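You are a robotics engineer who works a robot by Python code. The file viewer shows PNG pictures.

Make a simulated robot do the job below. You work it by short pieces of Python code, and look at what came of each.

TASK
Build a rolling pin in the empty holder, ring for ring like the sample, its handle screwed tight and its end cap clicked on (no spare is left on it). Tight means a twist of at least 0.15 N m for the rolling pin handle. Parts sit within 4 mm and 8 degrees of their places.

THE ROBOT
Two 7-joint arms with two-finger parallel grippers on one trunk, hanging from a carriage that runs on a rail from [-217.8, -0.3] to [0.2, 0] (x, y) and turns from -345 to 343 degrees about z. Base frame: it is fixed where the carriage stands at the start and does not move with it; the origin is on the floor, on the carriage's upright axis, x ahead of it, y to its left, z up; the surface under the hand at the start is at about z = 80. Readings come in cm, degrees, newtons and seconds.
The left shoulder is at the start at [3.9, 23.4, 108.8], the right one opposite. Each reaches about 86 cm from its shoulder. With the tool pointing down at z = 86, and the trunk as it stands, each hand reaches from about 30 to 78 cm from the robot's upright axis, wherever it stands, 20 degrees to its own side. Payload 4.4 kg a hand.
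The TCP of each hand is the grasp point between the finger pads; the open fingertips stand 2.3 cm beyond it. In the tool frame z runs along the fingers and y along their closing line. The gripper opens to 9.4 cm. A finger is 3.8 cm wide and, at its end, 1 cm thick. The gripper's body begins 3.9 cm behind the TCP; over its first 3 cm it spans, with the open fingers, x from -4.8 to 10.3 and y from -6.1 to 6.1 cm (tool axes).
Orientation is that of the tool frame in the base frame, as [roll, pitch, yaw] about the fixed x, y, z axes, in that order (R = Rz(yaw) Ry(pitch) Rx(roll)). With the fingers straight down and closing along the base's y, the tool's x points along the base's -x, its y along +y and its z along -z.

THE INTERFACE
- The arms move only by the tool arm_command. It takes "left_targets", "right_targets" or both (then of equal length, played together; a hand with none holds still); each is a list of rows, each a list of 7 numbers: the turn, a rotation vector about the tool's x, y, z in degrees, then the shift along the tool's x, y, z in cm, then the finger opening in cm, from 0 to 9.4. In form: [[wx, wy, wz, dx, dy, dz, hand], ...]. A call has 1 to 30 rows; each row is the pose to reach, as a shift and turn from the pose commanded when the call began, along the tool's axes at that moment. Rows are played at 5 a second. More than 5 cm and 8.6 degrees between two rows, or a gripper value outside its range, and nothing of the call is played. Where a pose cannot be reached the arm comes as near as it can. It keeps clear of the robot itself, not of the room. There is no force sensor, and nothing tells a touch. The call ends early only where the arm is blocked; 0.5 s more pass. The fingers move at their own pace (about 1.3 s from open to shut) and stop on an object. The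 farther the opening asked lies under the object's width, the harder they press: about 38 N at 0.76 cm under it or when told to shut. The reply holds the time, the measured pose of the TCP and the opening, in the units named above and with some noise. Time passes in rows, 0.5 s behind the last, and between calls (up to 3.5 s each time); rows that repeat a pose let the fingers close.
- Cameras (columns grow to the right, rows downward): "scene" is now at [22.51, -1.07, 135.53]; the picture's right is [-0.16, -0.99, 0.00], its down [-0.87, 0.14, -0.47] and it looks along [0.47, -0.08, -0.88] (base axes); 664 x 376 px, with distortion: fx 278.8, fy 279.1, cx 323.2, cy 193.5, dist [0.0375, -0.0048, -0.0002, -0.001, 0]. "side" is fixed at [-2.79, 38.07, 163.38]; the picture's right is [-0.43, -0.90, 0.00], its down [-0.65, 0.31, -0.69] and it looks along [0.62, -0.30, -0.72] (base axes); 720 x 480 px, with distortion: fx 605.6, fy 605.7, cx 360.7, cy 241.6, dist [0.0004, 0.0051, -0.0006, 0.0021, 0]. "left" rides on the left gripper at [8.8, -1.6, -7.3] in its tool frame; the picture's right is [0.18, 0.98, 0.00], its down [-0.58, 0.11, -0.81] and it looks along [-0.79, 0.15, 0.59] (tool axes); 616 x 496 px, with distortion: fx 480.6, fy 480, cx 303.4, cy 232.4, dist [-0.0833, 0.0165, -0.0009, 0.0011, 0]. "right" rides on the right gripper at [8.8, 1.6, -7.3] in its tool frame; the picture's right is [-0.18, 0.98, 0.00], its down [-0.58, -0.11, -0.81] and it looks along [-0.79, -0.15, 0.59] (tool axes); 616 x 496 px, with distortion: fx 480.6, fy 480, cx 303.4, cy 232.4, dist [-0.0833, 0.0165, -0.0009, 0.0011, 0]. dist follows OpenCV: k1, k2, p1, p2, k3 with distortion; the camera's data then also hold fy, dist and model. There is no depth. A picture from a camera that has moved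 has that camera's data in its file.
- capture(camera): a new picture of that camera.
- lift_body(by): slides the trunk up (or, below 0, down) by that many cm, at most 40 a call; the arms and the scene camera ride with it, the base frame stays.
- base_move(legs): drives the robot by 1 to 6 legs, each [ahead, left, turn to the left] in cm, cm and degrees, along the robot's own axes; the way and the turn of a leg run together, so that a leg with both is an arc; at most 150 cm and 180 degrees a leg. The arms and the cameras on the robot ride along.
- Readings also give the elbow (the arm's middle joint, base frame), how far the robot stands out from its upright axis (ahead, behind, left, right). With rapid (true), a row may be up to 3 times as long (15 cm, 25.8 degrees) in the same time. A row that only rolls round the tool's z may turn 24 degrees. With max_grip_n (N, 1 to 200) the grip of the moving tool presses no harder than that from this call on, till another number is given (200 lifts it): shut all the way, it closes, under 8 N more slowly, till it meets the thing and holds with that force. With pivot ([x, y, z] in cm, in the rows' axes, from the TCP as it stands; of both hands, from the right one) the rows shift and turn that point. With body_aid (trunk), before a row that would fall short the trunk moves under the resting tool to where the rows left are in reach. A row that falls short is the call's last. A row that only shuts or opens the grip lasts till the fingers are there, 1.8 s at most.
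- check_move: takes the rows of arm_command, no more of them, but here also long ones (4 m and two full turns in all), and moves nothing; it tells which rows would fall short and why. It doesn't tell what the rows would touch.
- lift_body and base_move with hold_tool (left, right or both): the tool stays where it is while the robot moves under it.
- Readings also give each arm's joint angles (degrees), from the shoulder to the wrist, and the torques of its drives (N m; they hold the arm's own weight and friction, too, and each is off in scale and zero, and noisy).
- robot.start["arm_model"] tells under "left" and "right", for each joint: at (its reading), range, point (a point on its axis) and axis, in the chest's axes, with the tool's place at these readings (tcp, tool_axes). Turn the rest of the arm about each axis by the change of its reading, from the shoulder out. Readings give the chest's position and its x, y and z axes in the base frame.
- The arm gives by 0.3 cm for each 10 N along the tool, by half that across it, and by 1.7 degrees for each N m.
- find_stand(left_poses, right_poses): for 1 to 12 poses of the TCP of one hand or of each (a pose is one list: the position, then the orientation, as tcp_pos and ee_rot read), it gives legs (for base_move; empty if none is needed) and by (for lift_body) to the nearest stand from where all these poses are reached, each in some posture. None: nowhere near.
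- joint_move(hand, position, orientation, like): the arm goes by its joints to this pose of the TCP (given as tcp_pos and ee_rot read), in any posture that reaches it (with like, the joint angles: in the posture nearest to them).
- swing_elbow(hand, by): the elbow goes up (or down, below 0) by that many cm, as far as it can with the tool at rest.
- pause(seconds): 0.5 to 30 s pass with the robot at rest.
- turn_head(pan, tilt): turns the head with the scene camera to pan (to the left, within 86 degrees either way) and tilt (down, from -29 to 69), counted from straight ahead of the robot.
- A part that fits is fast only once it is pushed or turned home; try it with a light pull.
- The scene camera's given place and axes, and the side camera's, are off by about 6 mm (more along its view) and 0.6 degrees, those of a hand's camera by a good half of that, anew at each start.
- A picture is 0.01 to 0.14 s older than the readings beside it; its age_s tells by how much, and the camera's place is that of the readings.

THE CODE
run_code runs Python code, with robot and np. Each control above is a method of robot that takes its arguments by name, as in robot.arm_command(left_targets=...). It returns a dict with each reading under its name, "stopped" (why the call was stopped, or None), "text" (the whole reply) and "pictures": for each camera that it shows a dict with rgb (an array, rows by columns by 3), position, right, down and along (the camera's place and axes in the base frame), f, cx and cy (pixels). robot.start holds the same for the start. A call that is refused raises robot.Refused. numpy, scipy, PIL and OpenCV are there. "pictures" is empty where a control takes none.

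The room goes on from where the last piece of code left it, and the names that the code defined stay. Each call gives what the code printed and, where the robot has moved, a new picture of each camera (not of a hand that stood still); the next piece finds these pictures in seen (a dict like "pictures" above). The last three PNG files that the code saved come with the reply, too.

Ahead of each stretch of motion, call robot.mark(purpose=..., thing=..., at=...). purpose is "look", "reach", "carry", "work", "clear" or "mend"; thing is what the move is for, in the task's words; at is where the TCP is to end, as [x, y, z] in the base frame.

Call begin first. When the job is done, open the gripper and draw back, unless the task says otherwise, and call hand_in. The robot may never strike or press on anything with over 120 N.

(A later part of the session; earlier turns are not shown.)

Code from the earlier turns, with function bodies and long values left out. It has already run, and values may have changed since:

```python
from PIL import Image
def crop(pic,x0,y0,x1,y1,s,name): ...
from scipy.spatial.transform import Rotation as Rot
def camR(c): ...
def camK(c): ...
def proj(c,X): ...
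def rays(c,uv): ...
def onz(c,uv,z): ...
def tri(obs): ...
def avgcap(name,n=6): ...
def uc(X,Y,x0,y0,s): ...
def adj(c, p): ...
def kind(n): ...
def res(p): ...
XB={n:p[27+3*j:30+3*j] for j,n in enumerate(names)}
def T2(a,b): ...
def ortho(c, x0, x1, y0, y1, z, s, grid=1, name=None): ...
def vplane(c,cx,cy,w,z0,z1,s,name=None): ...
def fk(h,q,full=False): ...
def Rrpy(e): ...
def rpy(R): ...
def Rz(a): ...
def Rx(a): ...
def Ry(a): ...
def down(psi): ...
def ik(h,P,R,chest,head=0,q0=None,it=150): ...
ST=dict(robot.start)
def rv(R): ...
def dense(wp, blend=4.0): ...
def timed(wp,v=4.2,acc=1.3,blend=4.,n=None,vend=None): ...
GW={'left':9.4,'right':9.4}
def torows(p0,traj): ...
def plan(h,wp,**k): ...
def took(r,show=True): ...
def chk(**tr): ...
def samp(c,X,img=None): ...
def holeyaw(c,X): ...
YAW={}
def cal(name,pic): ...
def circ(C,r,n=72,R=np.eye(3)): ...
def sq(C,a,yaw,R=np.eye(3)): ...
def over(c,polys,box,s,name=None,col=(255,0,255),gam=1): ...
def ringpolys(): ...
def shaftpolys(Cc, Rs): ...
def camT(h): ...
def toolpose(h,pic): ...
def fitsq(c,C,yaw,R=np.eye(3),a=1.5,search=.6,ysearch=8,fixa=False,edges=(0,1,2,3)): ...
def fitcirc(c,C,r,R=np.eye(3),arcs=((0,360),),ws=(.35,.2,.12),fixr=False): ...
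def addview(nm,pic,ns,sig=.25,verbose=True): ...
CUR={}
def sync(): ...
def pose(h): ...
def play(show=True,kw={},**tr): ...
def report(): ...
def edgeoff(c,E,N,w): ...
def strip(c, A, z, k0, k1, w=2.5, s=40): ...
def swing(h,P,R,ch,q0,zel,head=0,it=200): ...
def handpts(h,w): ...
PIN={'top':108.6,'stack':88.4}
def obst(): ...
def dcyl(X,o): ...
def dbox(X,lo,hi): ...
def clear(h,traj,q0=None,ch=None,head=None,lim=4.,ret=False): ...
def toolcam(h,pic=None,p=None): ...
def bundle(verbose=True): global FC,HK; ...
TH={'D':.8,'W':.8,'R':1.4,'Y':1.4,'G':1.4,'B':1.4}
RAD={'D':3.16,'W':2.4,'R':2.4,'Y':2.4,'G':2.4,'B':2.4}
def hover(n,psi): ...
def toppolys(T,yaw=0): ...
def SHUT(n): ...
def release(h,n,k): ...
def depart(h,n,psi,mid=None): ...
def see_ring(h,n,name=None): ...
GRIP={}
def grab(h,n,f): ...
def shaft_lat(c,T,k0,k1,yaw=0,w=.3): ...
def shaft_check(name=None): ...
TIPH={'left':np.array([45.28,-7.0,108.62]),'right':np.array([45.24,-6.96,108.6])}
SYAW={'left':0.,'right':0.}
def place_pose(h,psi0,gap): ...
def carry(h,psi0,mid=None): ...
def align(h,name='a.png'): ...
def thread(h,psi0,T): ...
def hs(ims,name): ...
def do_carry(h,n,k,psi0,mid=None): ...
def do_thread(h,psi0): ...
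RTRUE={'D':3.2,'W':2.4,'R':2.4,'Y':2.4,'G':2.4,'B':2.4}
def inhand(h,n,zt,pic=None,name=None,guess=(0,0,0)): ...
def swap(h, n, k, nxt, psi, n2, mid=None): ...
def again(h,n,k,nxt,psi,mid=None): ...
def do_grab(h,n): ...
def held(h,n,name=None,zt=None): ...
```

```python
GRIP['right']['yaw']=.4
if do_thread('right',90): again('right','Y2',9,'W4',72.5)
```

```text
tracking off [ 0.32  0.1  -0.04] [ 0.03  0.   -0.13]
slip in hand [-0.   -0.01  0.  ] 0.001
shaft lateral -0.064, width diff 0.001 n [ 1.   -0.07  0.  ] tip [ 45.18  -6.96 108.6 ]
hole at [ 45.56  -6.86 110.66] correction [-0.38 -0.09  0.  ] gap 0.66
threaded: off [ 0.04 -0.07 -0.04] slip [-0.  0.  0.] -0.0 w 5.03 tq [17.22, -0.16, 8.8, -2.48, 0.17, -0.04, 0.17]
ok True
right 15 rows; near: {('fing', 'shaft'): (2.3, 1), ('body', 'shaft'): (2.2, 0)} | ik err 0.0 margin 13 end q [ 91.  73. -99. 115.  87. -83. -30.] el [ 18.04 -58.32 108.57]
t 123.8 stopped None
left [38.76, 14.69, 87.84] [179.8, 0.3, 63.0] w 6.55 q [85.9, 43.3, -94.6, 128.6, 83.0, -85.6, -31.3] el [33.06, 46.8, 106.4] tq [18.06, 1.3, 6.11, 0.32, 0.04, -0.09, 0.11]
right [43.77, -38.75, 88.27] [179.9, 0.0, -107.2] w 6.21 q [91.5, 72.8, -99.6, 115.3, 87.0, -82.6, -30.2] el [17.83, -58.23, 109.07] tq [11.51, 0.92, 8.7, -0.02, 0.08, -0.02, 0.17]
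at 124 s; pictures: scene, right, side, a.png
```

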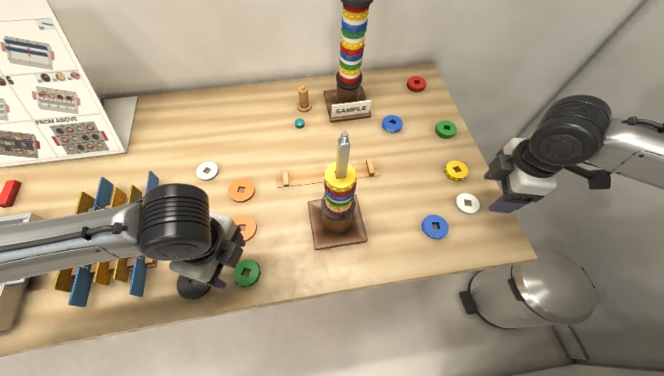

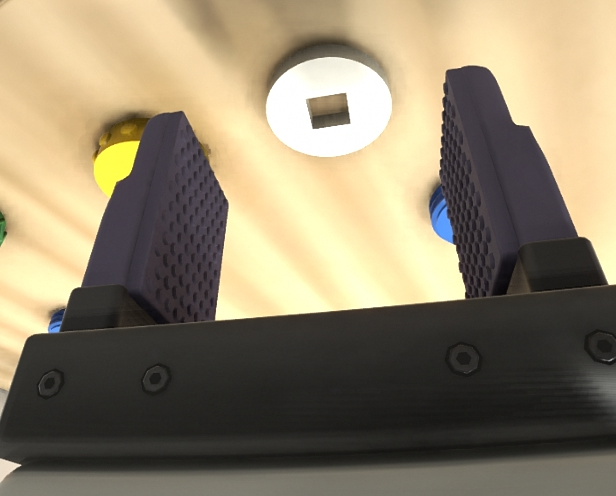

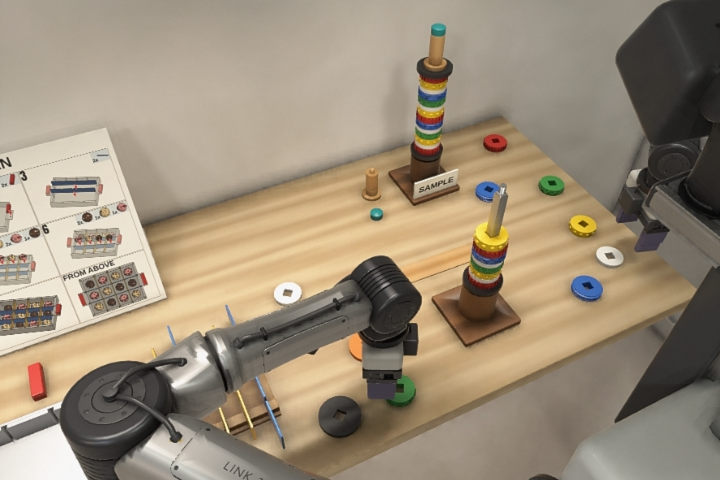

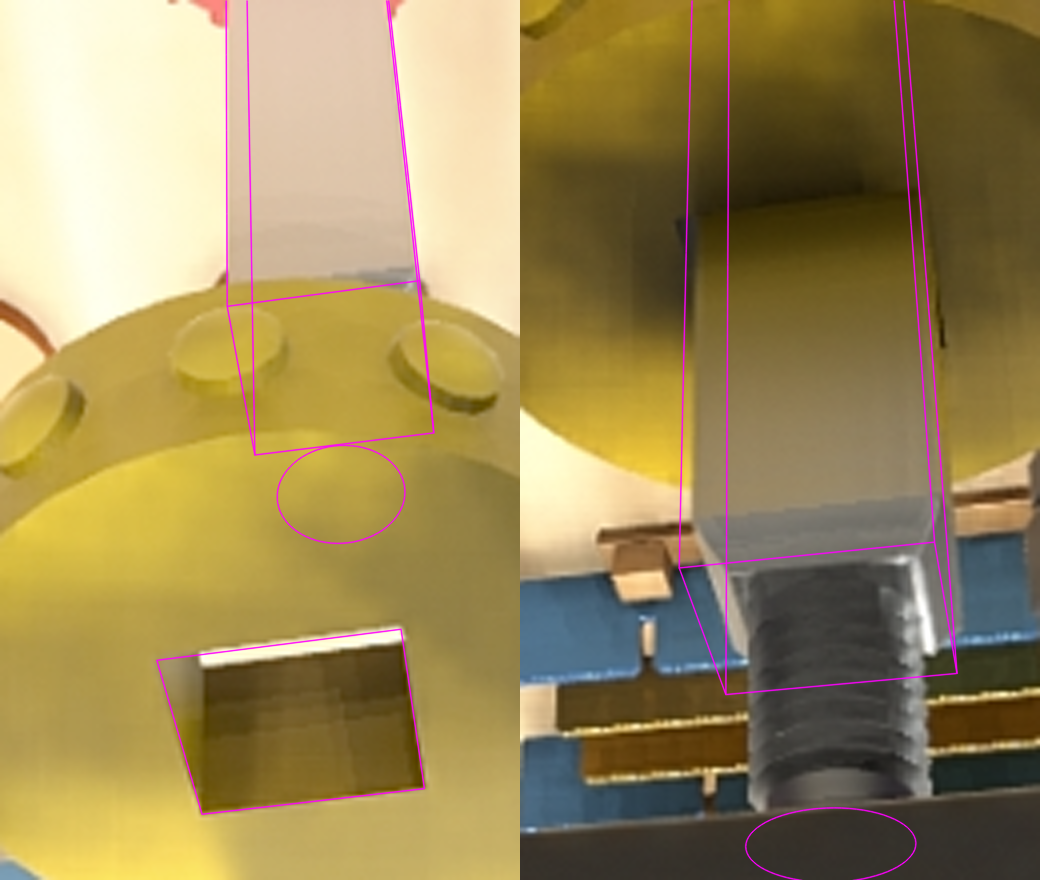

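```python
TIPH['right']=np.array([45.2,-6.96,108.6]); TIPH['left']=np.array([45.27,-6.92,108.62])
do_grab('right','W4')
assert 4.55<ST['right_width']<4.85
do_carry('right','W4',10,90)
```

```text
ring W4 [ 44.61 -35.86  80.81] moved [-0.15  0.02] yaw -16.8 a 1.506 rms 0.007
right 9 rows; near: {('fing', 'table'): (0.2, 8)} | ik err 0.0 margin 29 end q [  86.   67. -102.  113.   82.  -76.  -26.] el [ 20.96 -56.85 107.  ]
t 126.5 stopped None
left [38.75, 14.69, 87.84] [179.8, 0.3, 63.0] w 6.55 q [85.9, 43.3, -94.6, 128.6, 83.0, -85.6, -31.3] el [33.06, 46.8, 106.4] tq [18.17, 1.41, 5.99, -0.42, 0.07, -0.05, 0.07]
right [44.69, -35.99, 82.54] [179.9, 0.0, -107.2] w 4.66 q [85.3, 67.5, -101.3, 113.2, 82.0, -76.5, -26.0] el [20.94, -57.01, 106.73] tq [12.65, 2.85, 8.63, 0.38, 0.18, -0.01, 0.11]
shaft offsets scene, side [(np.float64(0.02), np.float64(-0.01)), (np.float64(0.02), np.float64(0.02))]
in hand W4 [-0.08 -0.    1.87] yaw 0.1 a 1.525 rms 0.003 | circle [-0.08 -0.01  1.87] r 2.410 rms 0.010
in hand W4 [-0.05 -0.    1.85] yaw 0.1 a 1.525 rms 0.003 | circle [-0.06 -0.01  1.85] r 2.403 rms 0.010
right 15 rows; near: {('fing', 'shaft'): (1.5, 14), ('fing', 'table'): (1.4, 0)} | ik err 0.0 margin 12 end q [111.  27. -85. 103. 112. -99. -11.] el [ 36.15 -37.76 121.68]
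t 130.0 stopped None
left [38.75, 14.68, 87.83] [179.8, 0.3, 63.0] w 6.55 q [86.0, 43.3, -94.6, 128.6, 83.1, -85.7, -31.3] el [33.06, 46.8, 106.4] tq [18.29, 1.7, 5.47, 0.28, 0.0, -0.04, 0.14]
right [45.1, -7.05, 111.87] [-179.9, 0.0, -89.7] w 4.66 q [112.3, 27.2, -86.5, 103.6, 112.6, -98.4, -11.5] el [35.96, -37.49, 122.18] tq [16.61, -0.27, 8.22, -2.96, 0.11, 0.04, 0.15]
at 130 s; pictures: scene, right, side, a.png
```

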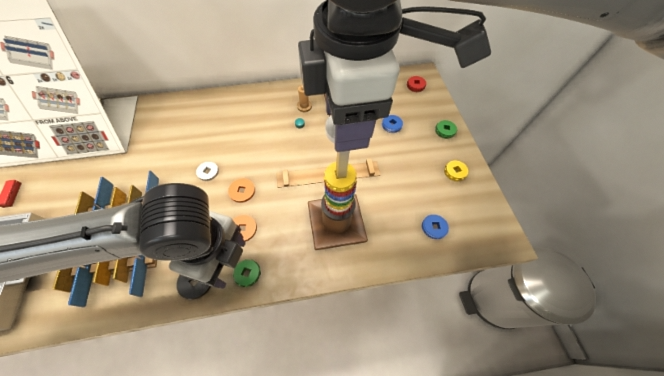

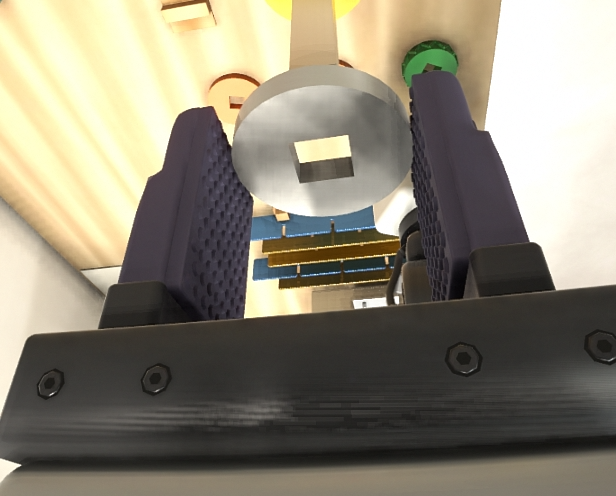

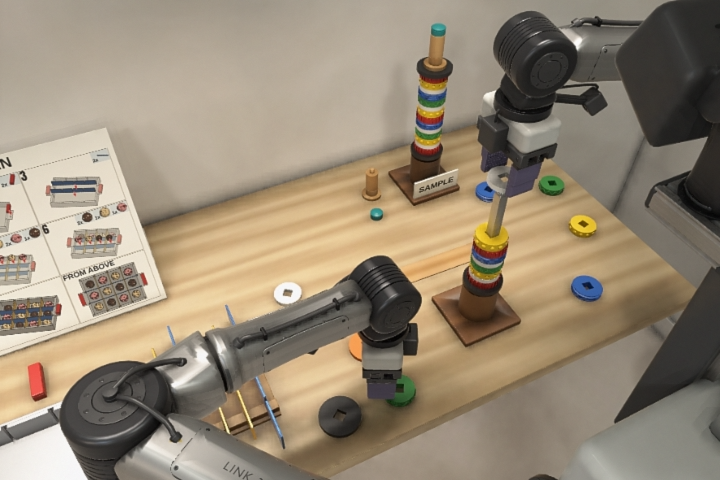

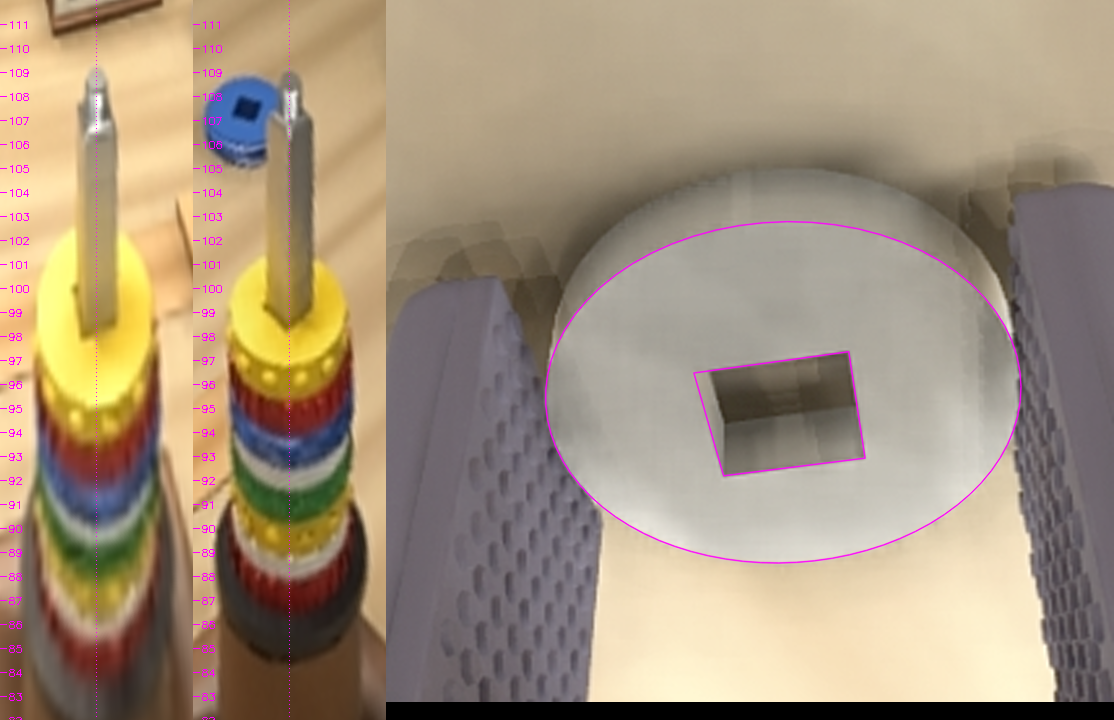

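```python
if do_thread('right',90): swap('right','W4',10,'B3',80.9,'G1')
```

```text
tracking off [-0.22  0.07 -0.07] [-0.2  -0.07  0.09]
slip in hand [-0. -0.  0.] -0.0
shaft lateral -0.101, width diff 0.016 n [ 0.99 -0.16  0.  ] tip [ 45.1   -6.94 108.6 ]
hole at [ 44.98  -6.89 110.03] correction [ 0.12 -0.05  0.  ] gap 0.63
threaded: off [ 0.1  -0.14  0.11] slip [-0.01  0.01  0.  ] -0.006 w 4.66 tq [17.08, 0.29, 8.66, -2.52, 0.15, -0.06, 0.12]
ok True
ring G1 [37.37 12.2  81.42] moved [-0.01  0.1 ] yaw -27.5 a 1.529 rms 0.004
right 13 rows; near: {('fing', 'shaft'): (2.1, 1), ('body', 'shaft'): (2.4, 0)} | ik err 0.0 margin 15 end q [  92.   66. -100.  127.   85.  -82.  -20.] el [ 21.62 -56.49 108.74]
left 8 rows; near: {('fing', 'table'): (0.3, 7)} | ik err 0.0 margin 15 end q [ 81.  39. -98. 128.  76. -83. -27.] el [ 34.51  44.46 103.35]
t 136.5 stopped None
left [37.28, 12.01, 82.43] [-179.9, 0.2, 62.3] w 5.02 q [80.2, 38.5, -98.3, 127.8, 75.2, -83.4, -27.1] el [34.7, 44.38, 103.35] tq [17.66, 1.9, 6.17, 0.37, 0.08, -0.1, 0.1]
right [40.44, -29.88, 87.73] [179.9, -0.5, -98.8] w 6.45 q [90.0, 65.9, -99.2, 126.3, 84.5, -83.0, -20.4] el [22.06, -56.54, 108.55] tq [12.35, 1.39, 8.43, 0.26, 0.34, -0.07, 0.05]
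at 137 s; pictures: scene, right, left, side, a.png
```

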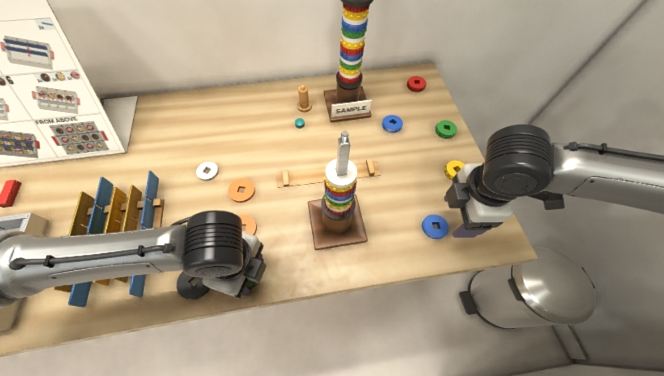

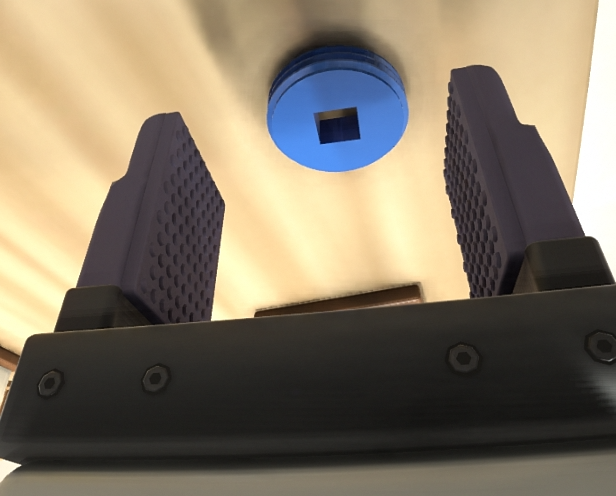

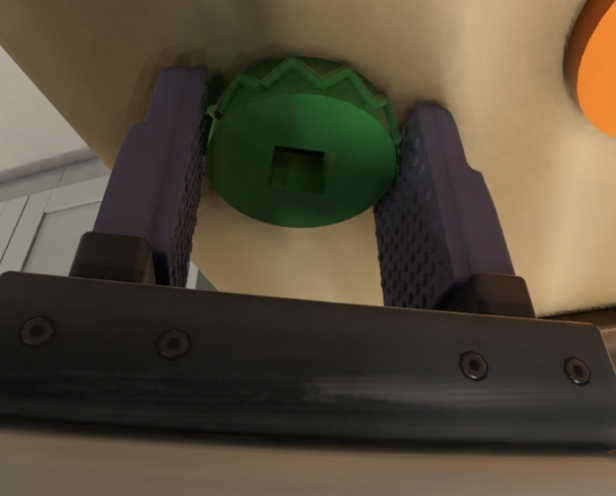

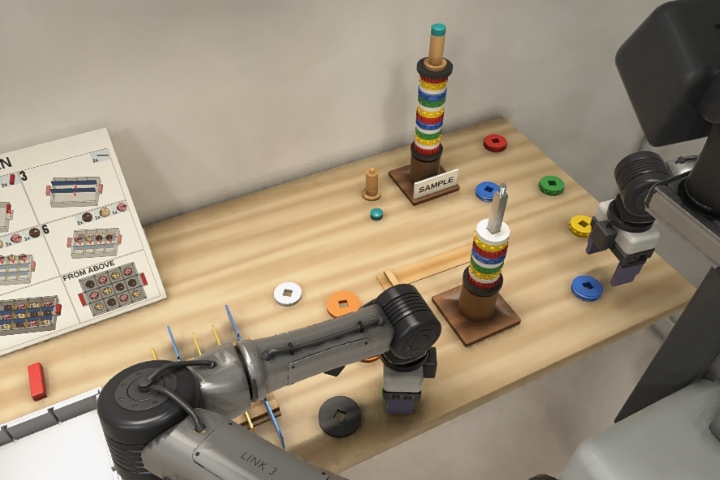

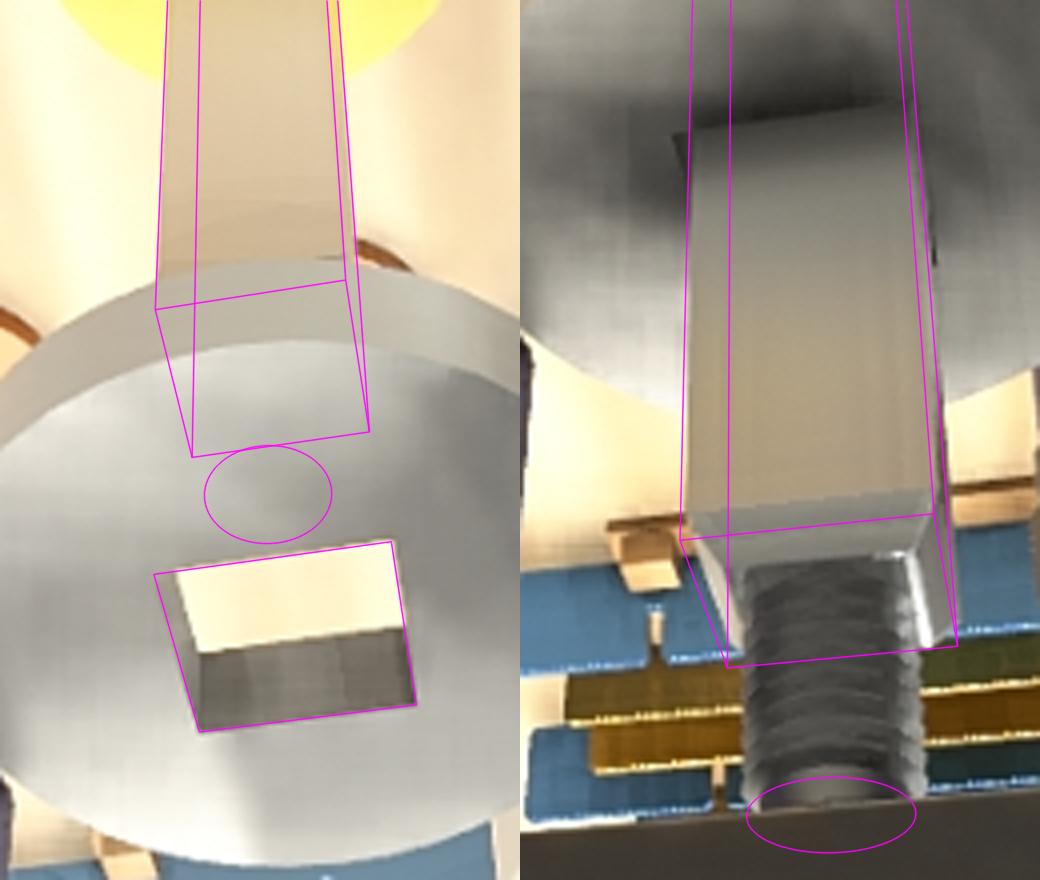

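```python
def align(h,name='a.png'):
    pic=avgcap(h,3); P,R=toolpose(h,pic); print('tracking off',P-CUR[h][0],rv(R@CUR[h][1].T)); CUR[h]=(P,R)
    G=GRIP[h]; n=G['n']; c=cal(h,pic); T=TIPH[h].copy()
    tc=toolcam(h,pic); g=fitcirc(tc,G['g']['C'],G['g']['r'],arcs=((-50,50),(130,230)),ws=(.12,.08))
    print('slip in hand',g['C']-G['g']['C'],round(g['r']-G['g']['r'],3))
    lim=proj(tc,G['C']+[RAD[n[0]]+.2,0,TH[n[0]]])[0,1]-3
    ks=np.arange(1.8,108.6-PIN['stack']-.15,.04)
    nn=np.cross(T-c['position'],[0,0,1.]); nn/=np.linalg.norm(nn)
    tot=0
    for w in (.35,.15):
        M=Rz(SYAW[h]); cor=np.array([[1,1,0],[-1,1,0],[-1,-1,0],[1,-1,0]])@M.T*.69
        u=(T+cor-c['position'])[:,:2]; ang=(u@nn[:2])/np.linalg.norm(u,axis=1); o=[]
        for j in (ang.argmax(),ang.argmin()):
            E=T+cor[j]-ks[:,None]*[0,0,1.]; v=proj(c,E)[:,1]; E=E[(v>3)&(v<lim)]
            d,m=edgeoff(c,E,np.tile(nn,(len(E),1)),w); o.append(np.median(d))
        T=T+nn*np.mean(o); tot+=np.mean(o)
    print('shaft lateral %.3f, width diff %.3f'%(tot,o[0]-o[1]),'n',nn,'tip',T,len(E))
    Cw=P+R@G['C']; d=T-Cw; d[2]=0
    print('hole at',Cw,'correction',d,'gap %.2f'%(Cw[2]-TH[n[0]]-T[2]))
    im=over(c,toppolys(T,SYAW[h])+[sq(Cw,1.52,G['yaw'],R),circ(np.r_[T[:2],PIN['stack']],2.4)],(230,0,400,220),4,name,gam=.7)
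    return T,d,o[0]-o[1],im
def thread(h,psi0,T):
    P,R=pose(h); G=GRIP[h]; Rt=down(psi0+SYAW[h]+G['yaw']); xy=(T-Rt@G['C'])[:2]; w=GW[h]
    low=G['C'][2]+TH[G['n'][0]]
    gap=P[2]-low-T[2]; D=P[2]-max(105.9,PIN['stack']+low+.15)
    zs=[.08*gap,.55*gap,gap+.2,gap+.75,gap+1.3,gap+1.85,gap+2.6]
    zs=[z for z in zs if z<D-.3]; z=zs[-1]
    zs+=list(z+(D-z)*np.array([.38,.72,.92,1] if D-z>1.8 else [.55,.88,1] if D-z>.8 else [.7,1]))
    t=[(np.r_[xy,P[2]-z],Rt,w) for z in zs]
    r=play(False,**{h:t})
    pic=avgcap(h,2); P2,R2=toolpose(h,pic); tc=toolcam(h,pic)
    g=fitcirc(tc,G['g']['C'],G['g']['r'],arcs=((-50,50),(125,150),(210,235)),ws=(.16,.1,.08))
    slip=g['C']-G['g']['C']
    print('threaded: at',P2,'off',P2-CUR[h][0],'slip',slip,round(g['r']-G['g']['r'],3),'w',r[h+'_width'],'tq',r[h+'_joint torques'])
    ok=abs(P2[2]-CUR[h][0][2])<.4 and np.linalg.norm(slip)<.15
    CUR[h]=(P2,R2)
    return ok,pic
do_carry('left','G1',11,-90)
```

```text
shaft offsets scene, side [(np.float64(0.05), np.float64(-0.11)), (np.float64(0.03), np.float64(0.01))]
in hand G1 [0.12 0.01 1.13] yaw -1.4 a 1.525 rms 0.008 | circle [0.11 0.01 1.13] r 2.429 rms 0.006
in hand G1 [0.19 0.   1.05] yaw -1.4 a 1.525 rms 0.008 | circle [ 0.19 -0.    1.05] r 2.407 rms 0.006
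left 14 rows; near: {('fing', 'shaft'): (1.5, 13), ('fing', 'table'): (1.2, 0)} | ik err 0.0 margin 13 end q [ 109.    6.  -82.   88.  109. -100.   -7.] el [ 39.41  24.4  121.48]
t 139.7 stopped None
left [44.91, -6.85, 111.89] [179.9, -0.2, 88.4] w 5.02 q [109.2, 6.4, -82.4, 88.4, 109.0, -100.0, -6.7] el [39.4, 24.37, 121.53] tq [21.21, 3.53, 5.99, -3.2, 0.01, 0.06, 0.2]
right [40.4, -29.86, 87.73] [179.9, -0.5, -98.8] w 6.45 q [90.9, 65.9, -100.1, 126.4, 84.8, -82.7, -20.3] el [22.12, -56.15, 108.65] tq [12.01, 0.78, 8.19, 0.02, 0.18, -0.02, 0.08]
at 140 s; pictures: scene, left, side, a.png
```

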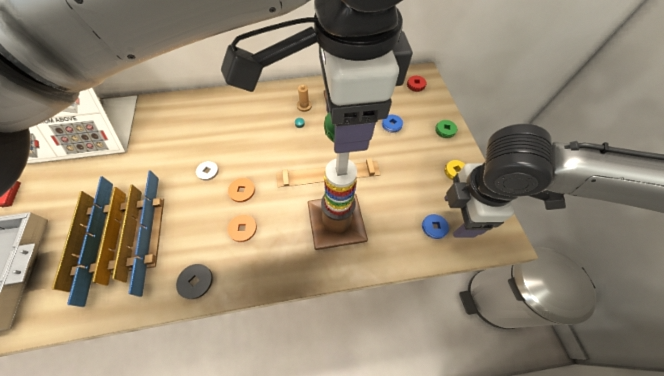

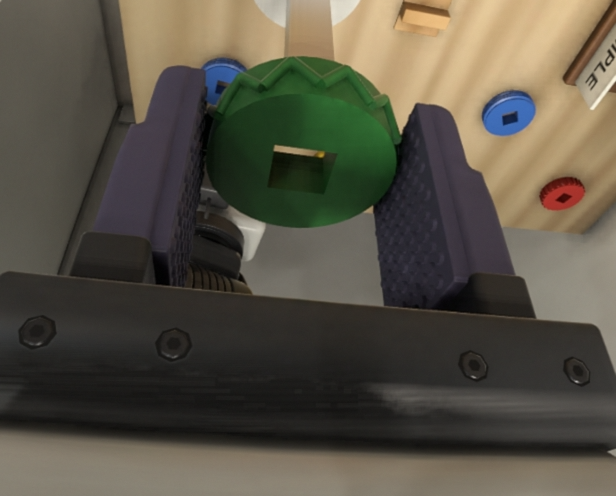

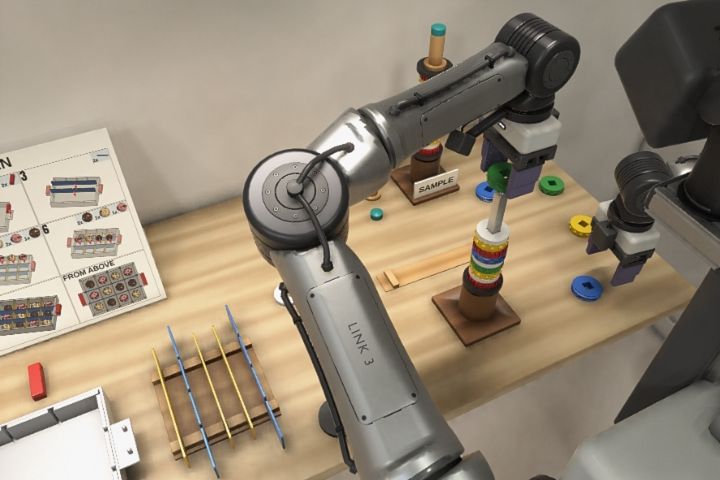

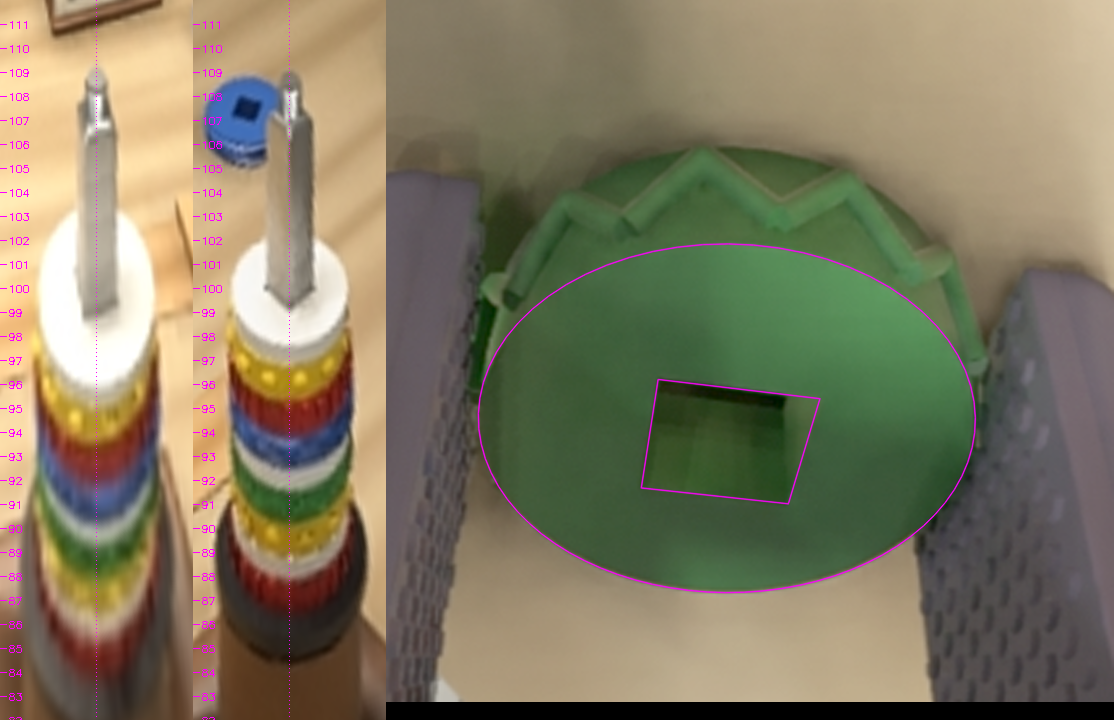

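```python
GRIP['left']['yaw']=-.2
if do_thread('left',-90): swap('left','G1',11,'W2',-37,'B3')
```

```text
tracking off [-0.12  0.18  0.15] [ 0.24 -0.12 -0.29]
slip in hand [0. 0. 0.] -0.001
shaft lateral -0.099, width diff 0.039 n [-0.99 -0.16  0.  ] tip [ 45.37  -6.9  108.62] 69
hole at [ 45.15  -6.74 110.87] correction [ 0.22 -0.17  0.  ] gap 0.85
threaded: at [ 45.59  -7.48 105.69] off [ 0.22 -0.39 -0.21] slip [ 0. -0.  0.] -0.005 w 5.02 tq [21.57, 2.27, 6.18, -3.34, -0.01, -0.08, 0.13]
ok True
ring B3 [ 40.43 -27.06  81.43] moved [-0.19 -0.08] yaw -8.9 a 1.512 rms 0.009
left 15 rows; near: {('fing', 'shaft'): (1.9, 2), ('fing', 'stack'): (3.0, 0), ('fing', 'rack'): (2.9, 14), ('body', 'shaft'): (2.0, 0)} | ik err 0.0 margin 14 end q [ 90.  37. -97.  83.  91. -82.   9.] el [ 35.63  43.46 108.43]
right 8 rows; near: {('fing', 'table'): (0.3, 7)} | ik err 0.0 margin 17 end q [  85.   61. -103.  125.   78.  -77.  -15.] el [ 24.68 -54.63 106.55]
t 146.6 stopped None
left [59.97, 22.51, 88.25] [-179.8, -0.3, 142.8] w 6.2 q [89.5, 37.4, -96.6, 83.6, 90.5, -83.3, 9.0] el [35.41, 43.64, 108.8] tq [24.22, 1.63, 7.58, -0.86, 0.04, -0.05, 0.12]
right [40.55, -27.09, 83.09] [-179.5, 0.1, -99.4] w 5.03 q [86.1, 61.1, -103.1, 125.3, 78.3, -77.4, -15.0] el [24.64, -54.8, 106.85] tq [11.86, 2.03, 6.86, 0.47, 0.18, 0.0, 0.07]
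at 147 s; pictures: scene, right, left, side, a.png
```

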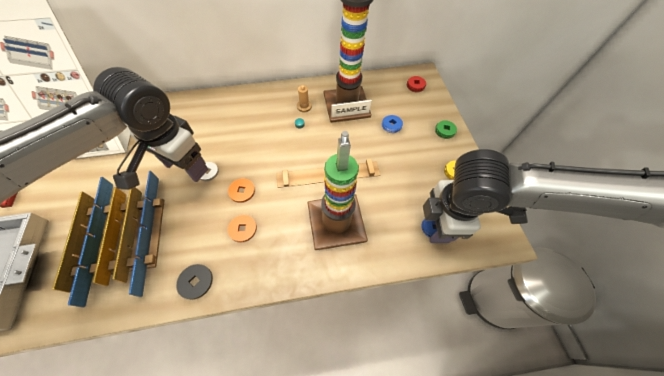

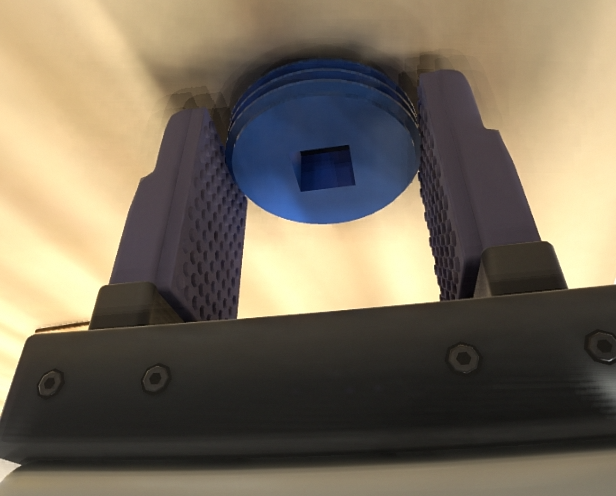

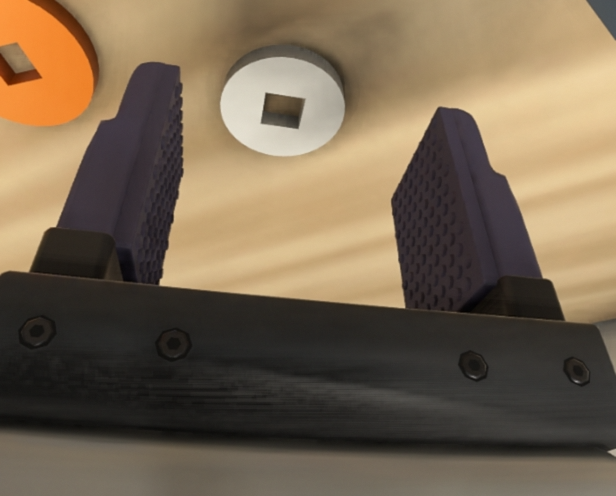

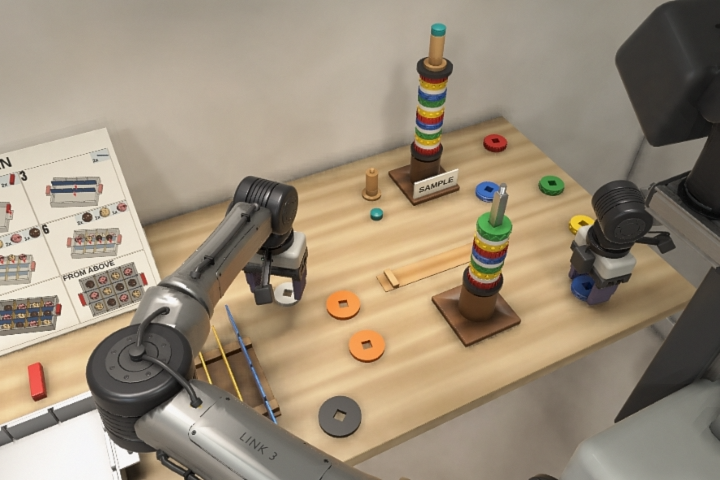

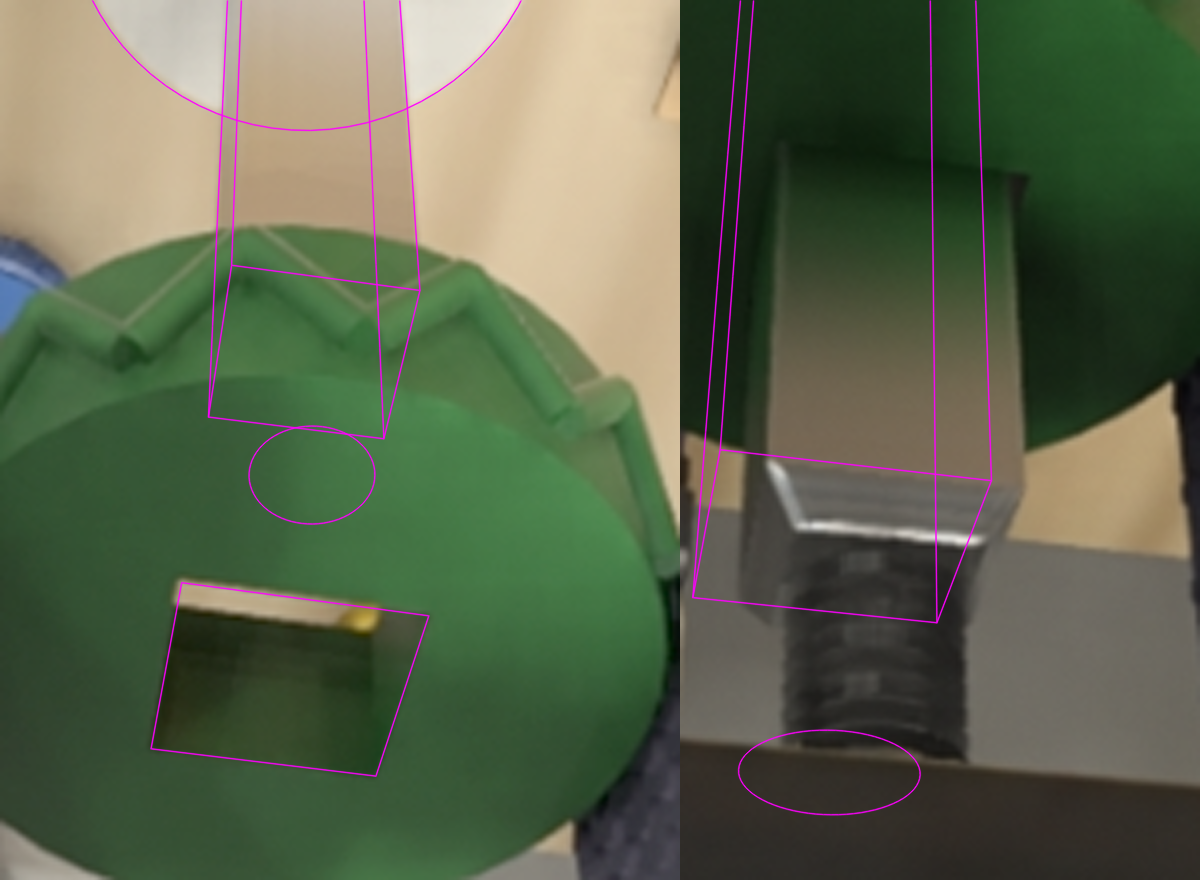

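```python
def blendto(h,P,R,K):
    P0,R0=CUR[h]; CUR[h]=(P0+K*(P-P0),Rot.from_rotvec(np.radians(rv(R@R0.T))*K).as_matrix()@R0)
def see_ring(h,n,name=None):
    pic=avgcap(h,3); c=cal(h,pic); P,R=toolpose(h,pic); print('hover off',P-CUR[h][0]); blendto(h,P,R,.5)
    f=fitsq(c,XB[n],YAW[n],a=1.52); 
    print('ring',n,f['C'],'moved',(f['C']-XB[n])[:2],'yaw %.1f a %.3f rms %.3f'%(f['yaw'],f['a'],f['rms']))
    assert np.linalg.norm(f['C']-XB[n])<.55 and f['rms']<.04 and abs(f['yaw']-YAW[n])<5
    YAW[n]=f['yaw']
    if name: over(c,[sq(f['C'],f['a'],f['yaw']),circ(f['C'],RAD[n[0]])],(170,0,450,270),3,name,gam=.7)
    return f
def held(h,n,name=None,zt=None):
    pic=avgcap(h,3); P,R=toolpose(h,pic)
    print('grasp off',P-CUR[h][0]); blendto(h,P,R,.5); zt=P[2]-80.0-TH[n[0]]-.02
    f,g,im=inhand(h,n,zt,pic,name)
    if n[0]!='B':
        cz=toolcam(h)['position'][2]; z2=cz+(zt-cz)*RTRUE[n[0]]/g['r']; z2=zt+np.clip(.75*(z2-zt),-.15,.15)
        f,g,im=inhand(h,n,z2,pic,name)
    y0=(rpy(R)[2]-180-YAW[n]+45)%90-45
    GRIP[h]=dict(n=n,C=(f['C']+g['C'])/2 if n[0]!='B' else f['C'],yaw=f['yaw'] if f['rms']<.005 else y0,g=g,f=f); print('yaw by hover',round(y0,1))
    return im
YAW['B3']=-8.9
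do_carry('right','B3',12,90)
```

```text
shaft offsets scene, side [(np.float64(0.07), np.float64(-0.01)), (np.float64(0.05), np.float64(0.02))]
grasp off [ 0.1  -0.02  0.4 ]
in hand B3 [-0.1   0.01  1.55] yaw -0.0 a 1.525 rms 0.004 | circle [-0.09  0.02  1.55] r 2.381 rms 0.023
yaw by hover -0.5
right 14 rows; near: {('fing', 'shaft'): (1.9, 13), ('fing', 'table'): (1.4, 0)} | ik err 0.0 margin 13 end q [112.  27. -86. 103. 113. -99. -12.] el [ 35.89 -37.82 122.41]
t 149.8 stopped None
left [60.18, 22.5, 88.19] [-179.8, -0.3, 142.7] w 6.2 q [89.8, 37.4, -96.5, 83.7, 90.7, -83.5, 9.0] el [35.48, 43.62, 107.93] tq [23.98, 1.84, 6.75, -1.41, 0.08, -0.03, 0.14]
right [45.38, -7.41, 112.48] [-179.7, 0.3, -90.3] w 5.03 q [112.8, 27.7, -86.0, 102.8, 113.0, -98.9, -12.1] el [35.79, -38.06, 122.47] tq [17.37, -0.16, 8.63, -3.05, 0.23, -0.04, 0.13]
at 150 s; pictures: scene, right, side, a.png
```

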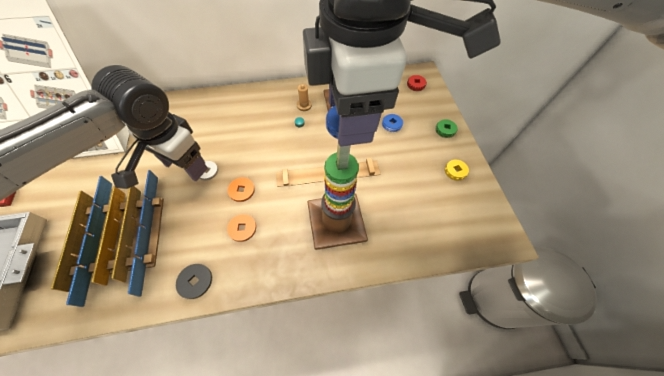

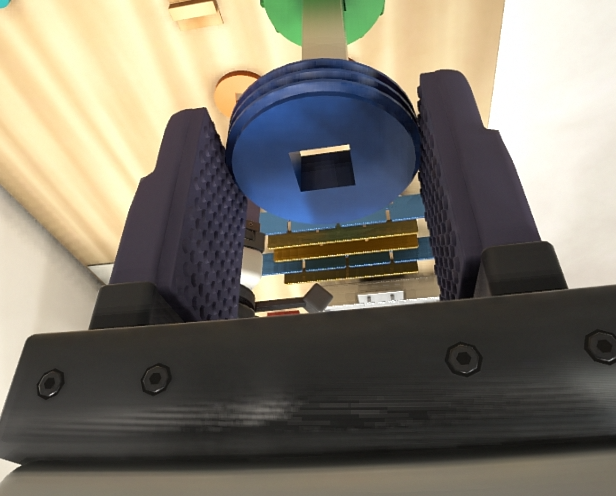

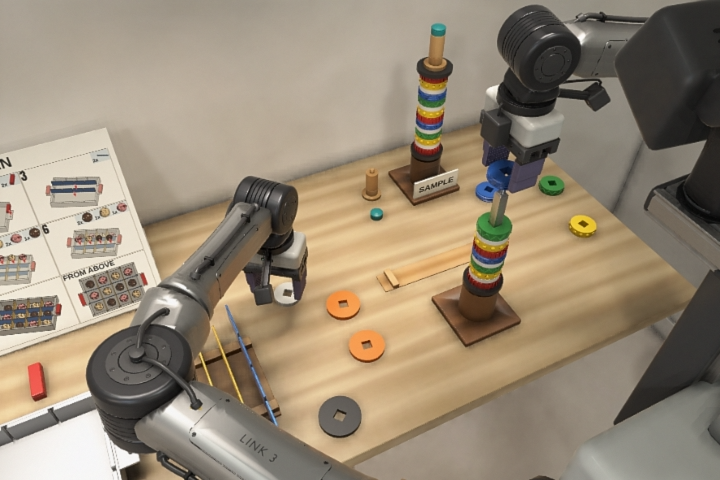

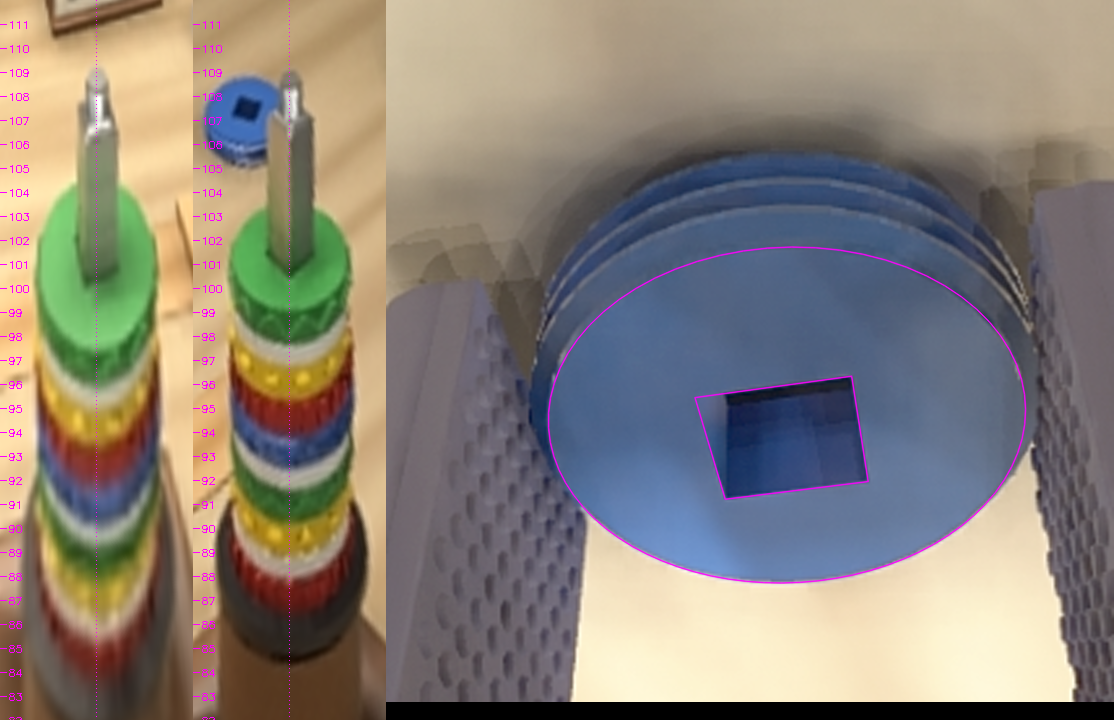

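```python
for h in TIPH: TIPH[h][1]-=.06
def do_thread(h,psi0,K=.8):
    T,d,wd,im=align(h,None)
    if np.linalg.norm(d)>.55 or abs(wd)>.1 or np.linalg.norm(T-TIPH[h])>.25:
        Image.fromarray(im).save('a.png'); raise RuntimeError('check alignment')
    ok,pic=thread(h,psi0,T-(1-K)*d); print('ok',ok)
    hs([im,over(cal(h,pic),toppolys(TIPH[h],SYAW[h]),(250,110,380,330),4)],'a.png')
    return ok
if do_thread('right',90): swap('right','B3',12,'Y3',102,'W2')
```

```text
tracking off [ 0.02 -0.28  0.08] [ 0.32 -0.24 -0.17]
slip in hand [0.04 0.02 0.  ] 0.041
shaft lateral -0.121, width diff -0.047 n [ 0.99 -0.13  0.  ] tip [ 45.08  -7.   108.6 ] 66
hole at [ 45.23  -7.23 110.78] correction [-0.15  0.22  0.  ] gap 0.78
threaded: at [ 45.08  -7.12 105.9 ] off [-0.04  0.03 -0.  ] slip [0.06 0.   0.  ] 0.043 w 5.03 tq [17.11, -0.2, 8.75, -2.22, 0.32, 0.06, 0.16]
ok True
hover off [-0.05  0.25  0.18]
ring W2 [62.5  20.5  80.81] moved [-0.06  0.04] yaw -37.7 a 1.521 rms 0.003
right 15 rows; near: {('fing', 'shaft'): (2.1, 0), ('fing', 'stack'): (1.8, 0), ('body', 'shaft'): (2.3, 0)} | ik err 0.0 margin 11 end q [ 89.  61. -96.  94.  89. -83. -69.] el [ 24.94 -54.55 108.09]
left 9 rows; near: {('fing', 'rack'): (3.0, 0), ('fing', 'table'): (0.2, 8), ('body', 'rack'): (3.2, 8), ('cam', 'rack'): (3.6, 8)} | ik err 0.0 margin 32 end q [ 85.  31. -98.  75.  88. -79.   6.] el [ 37.32  40.31 105.22]
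t 156.7 stopped None
left [62.36, 20.5, 82.4] [179.8, 0.2, 142.3] w 4.7 q [84.7, 31.8, -98.0, 75.3, 88.2, -78.3, 6.3] el [37.2, 40.22, 105.37] tq [25.29, 1.53, 6.28, -0.89, 0.02, -0.04, 0.09]
right [53.52, -39.44, 88.05] [-179.7, 0.1, -78.1] w 6.52 q [89.2, 61.0, -96.2, 94.0, 89.2, -82.9, -68.8] el [24.65, -54.89, 108.1] tq [15.93, 1.28, 9.35, -0.24, 0.09, -0.04, 0.16]
at 157 s; pictures: scene, right, left, side, a.png
```

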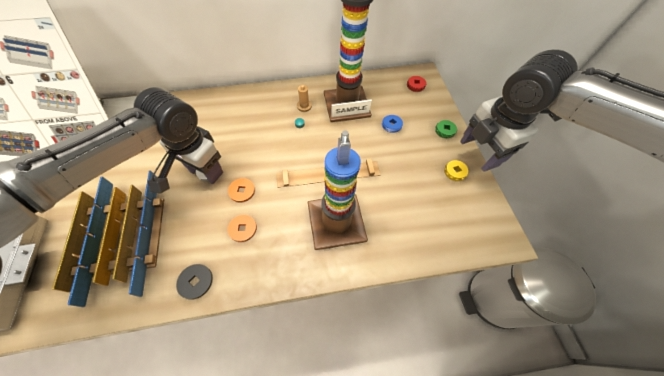

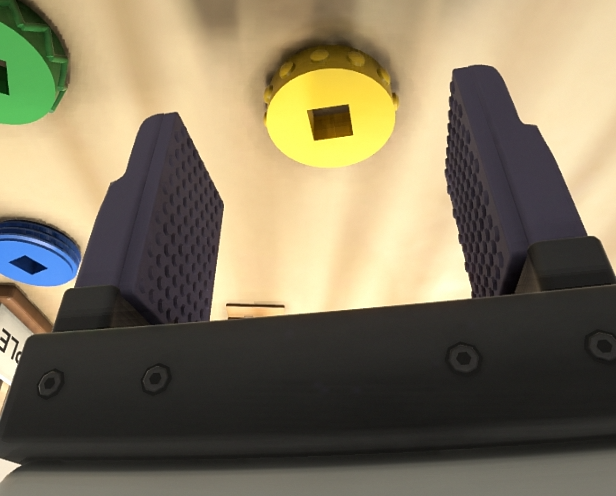

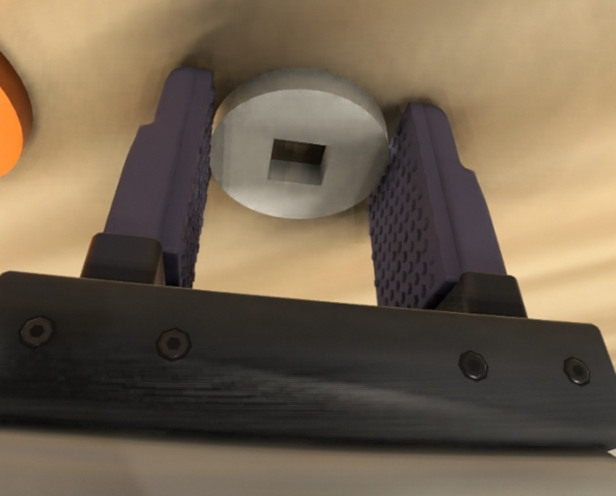

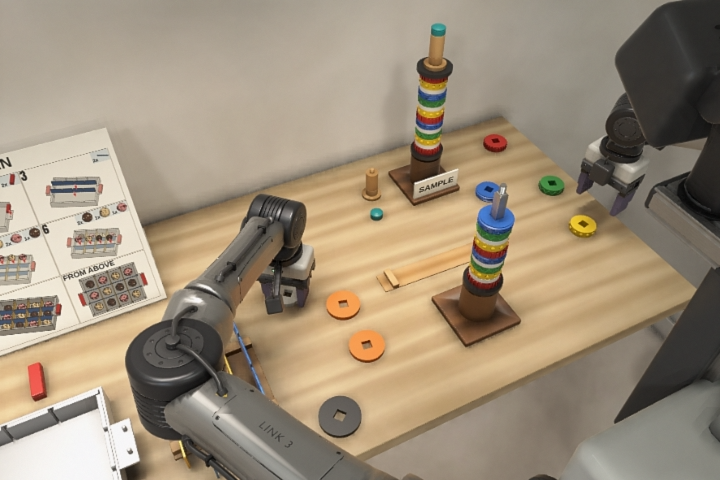

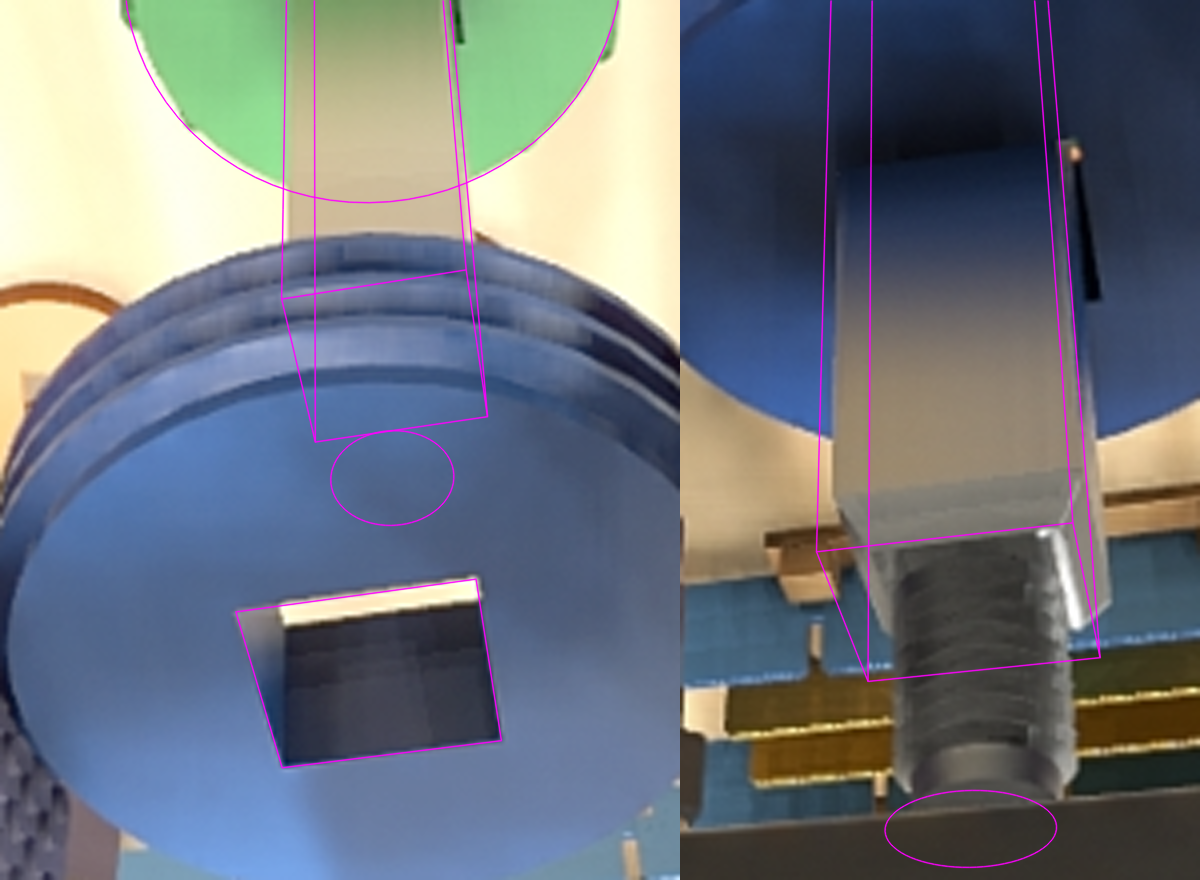

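```python
do_carry('left','W2',13,0)
```

```text
shaft offsets scene, side [(np.float64(0.05), np.float64(-0.06)), (np.float64(0.05), np.float64(0.02))]
grasp off [-0.1   0.23 -0.1 ]
in hand W2 [-0.05 -0.02  1.55] yaw -0.0 a 1.525 rms 0.003 | circle [-0.05 -0.02  1.55] r 2.383 rms 0.007
in hand W2 [-0.09 -0.01  1.59] yaw -0.0 a 1.525 rms 0.003 | circle [-0.1  -0.01  1.59] r 2.396 rms 0.007
yaw by hover -0.0
left 16 rows; near: {('fing', 'shaft'): (1.4, 15), ('fing', 'table'): (1.1, 0), ('body', 'rack'): (3.7, 0)} | ik err 0.0 margin 15 end q [113.   7. -87.  88. 112. -96.  83.] el [ 38.59  24.73 123.37]
t 160.4 stopped None
left [45.11, -7.16, 111.73] [179.9, 0.2, 179.8] w 4.7 q [113.0, 6.5, -87.7, 88.1, 112.6, -95.5, 83.0] el [38.26, 24.36, 123.78] tq [20.53, 3.48, 5.47, -3.37, 0.01, 0.14, 0.15]
right [53.54, -39.4, 88.03] [-179.6, 0.1, -78.1] w 6.52 q [89.2, 60.9, -96.2, 94.1, 89.2, -82.9, -68.7] el [24.65, -54.89, 108.1] tq [15.4, 1.56, 9.28, -0.54, 0.18, 0.01, 0.11]
at 160 s; pictures: scene, left, side, a.png
```

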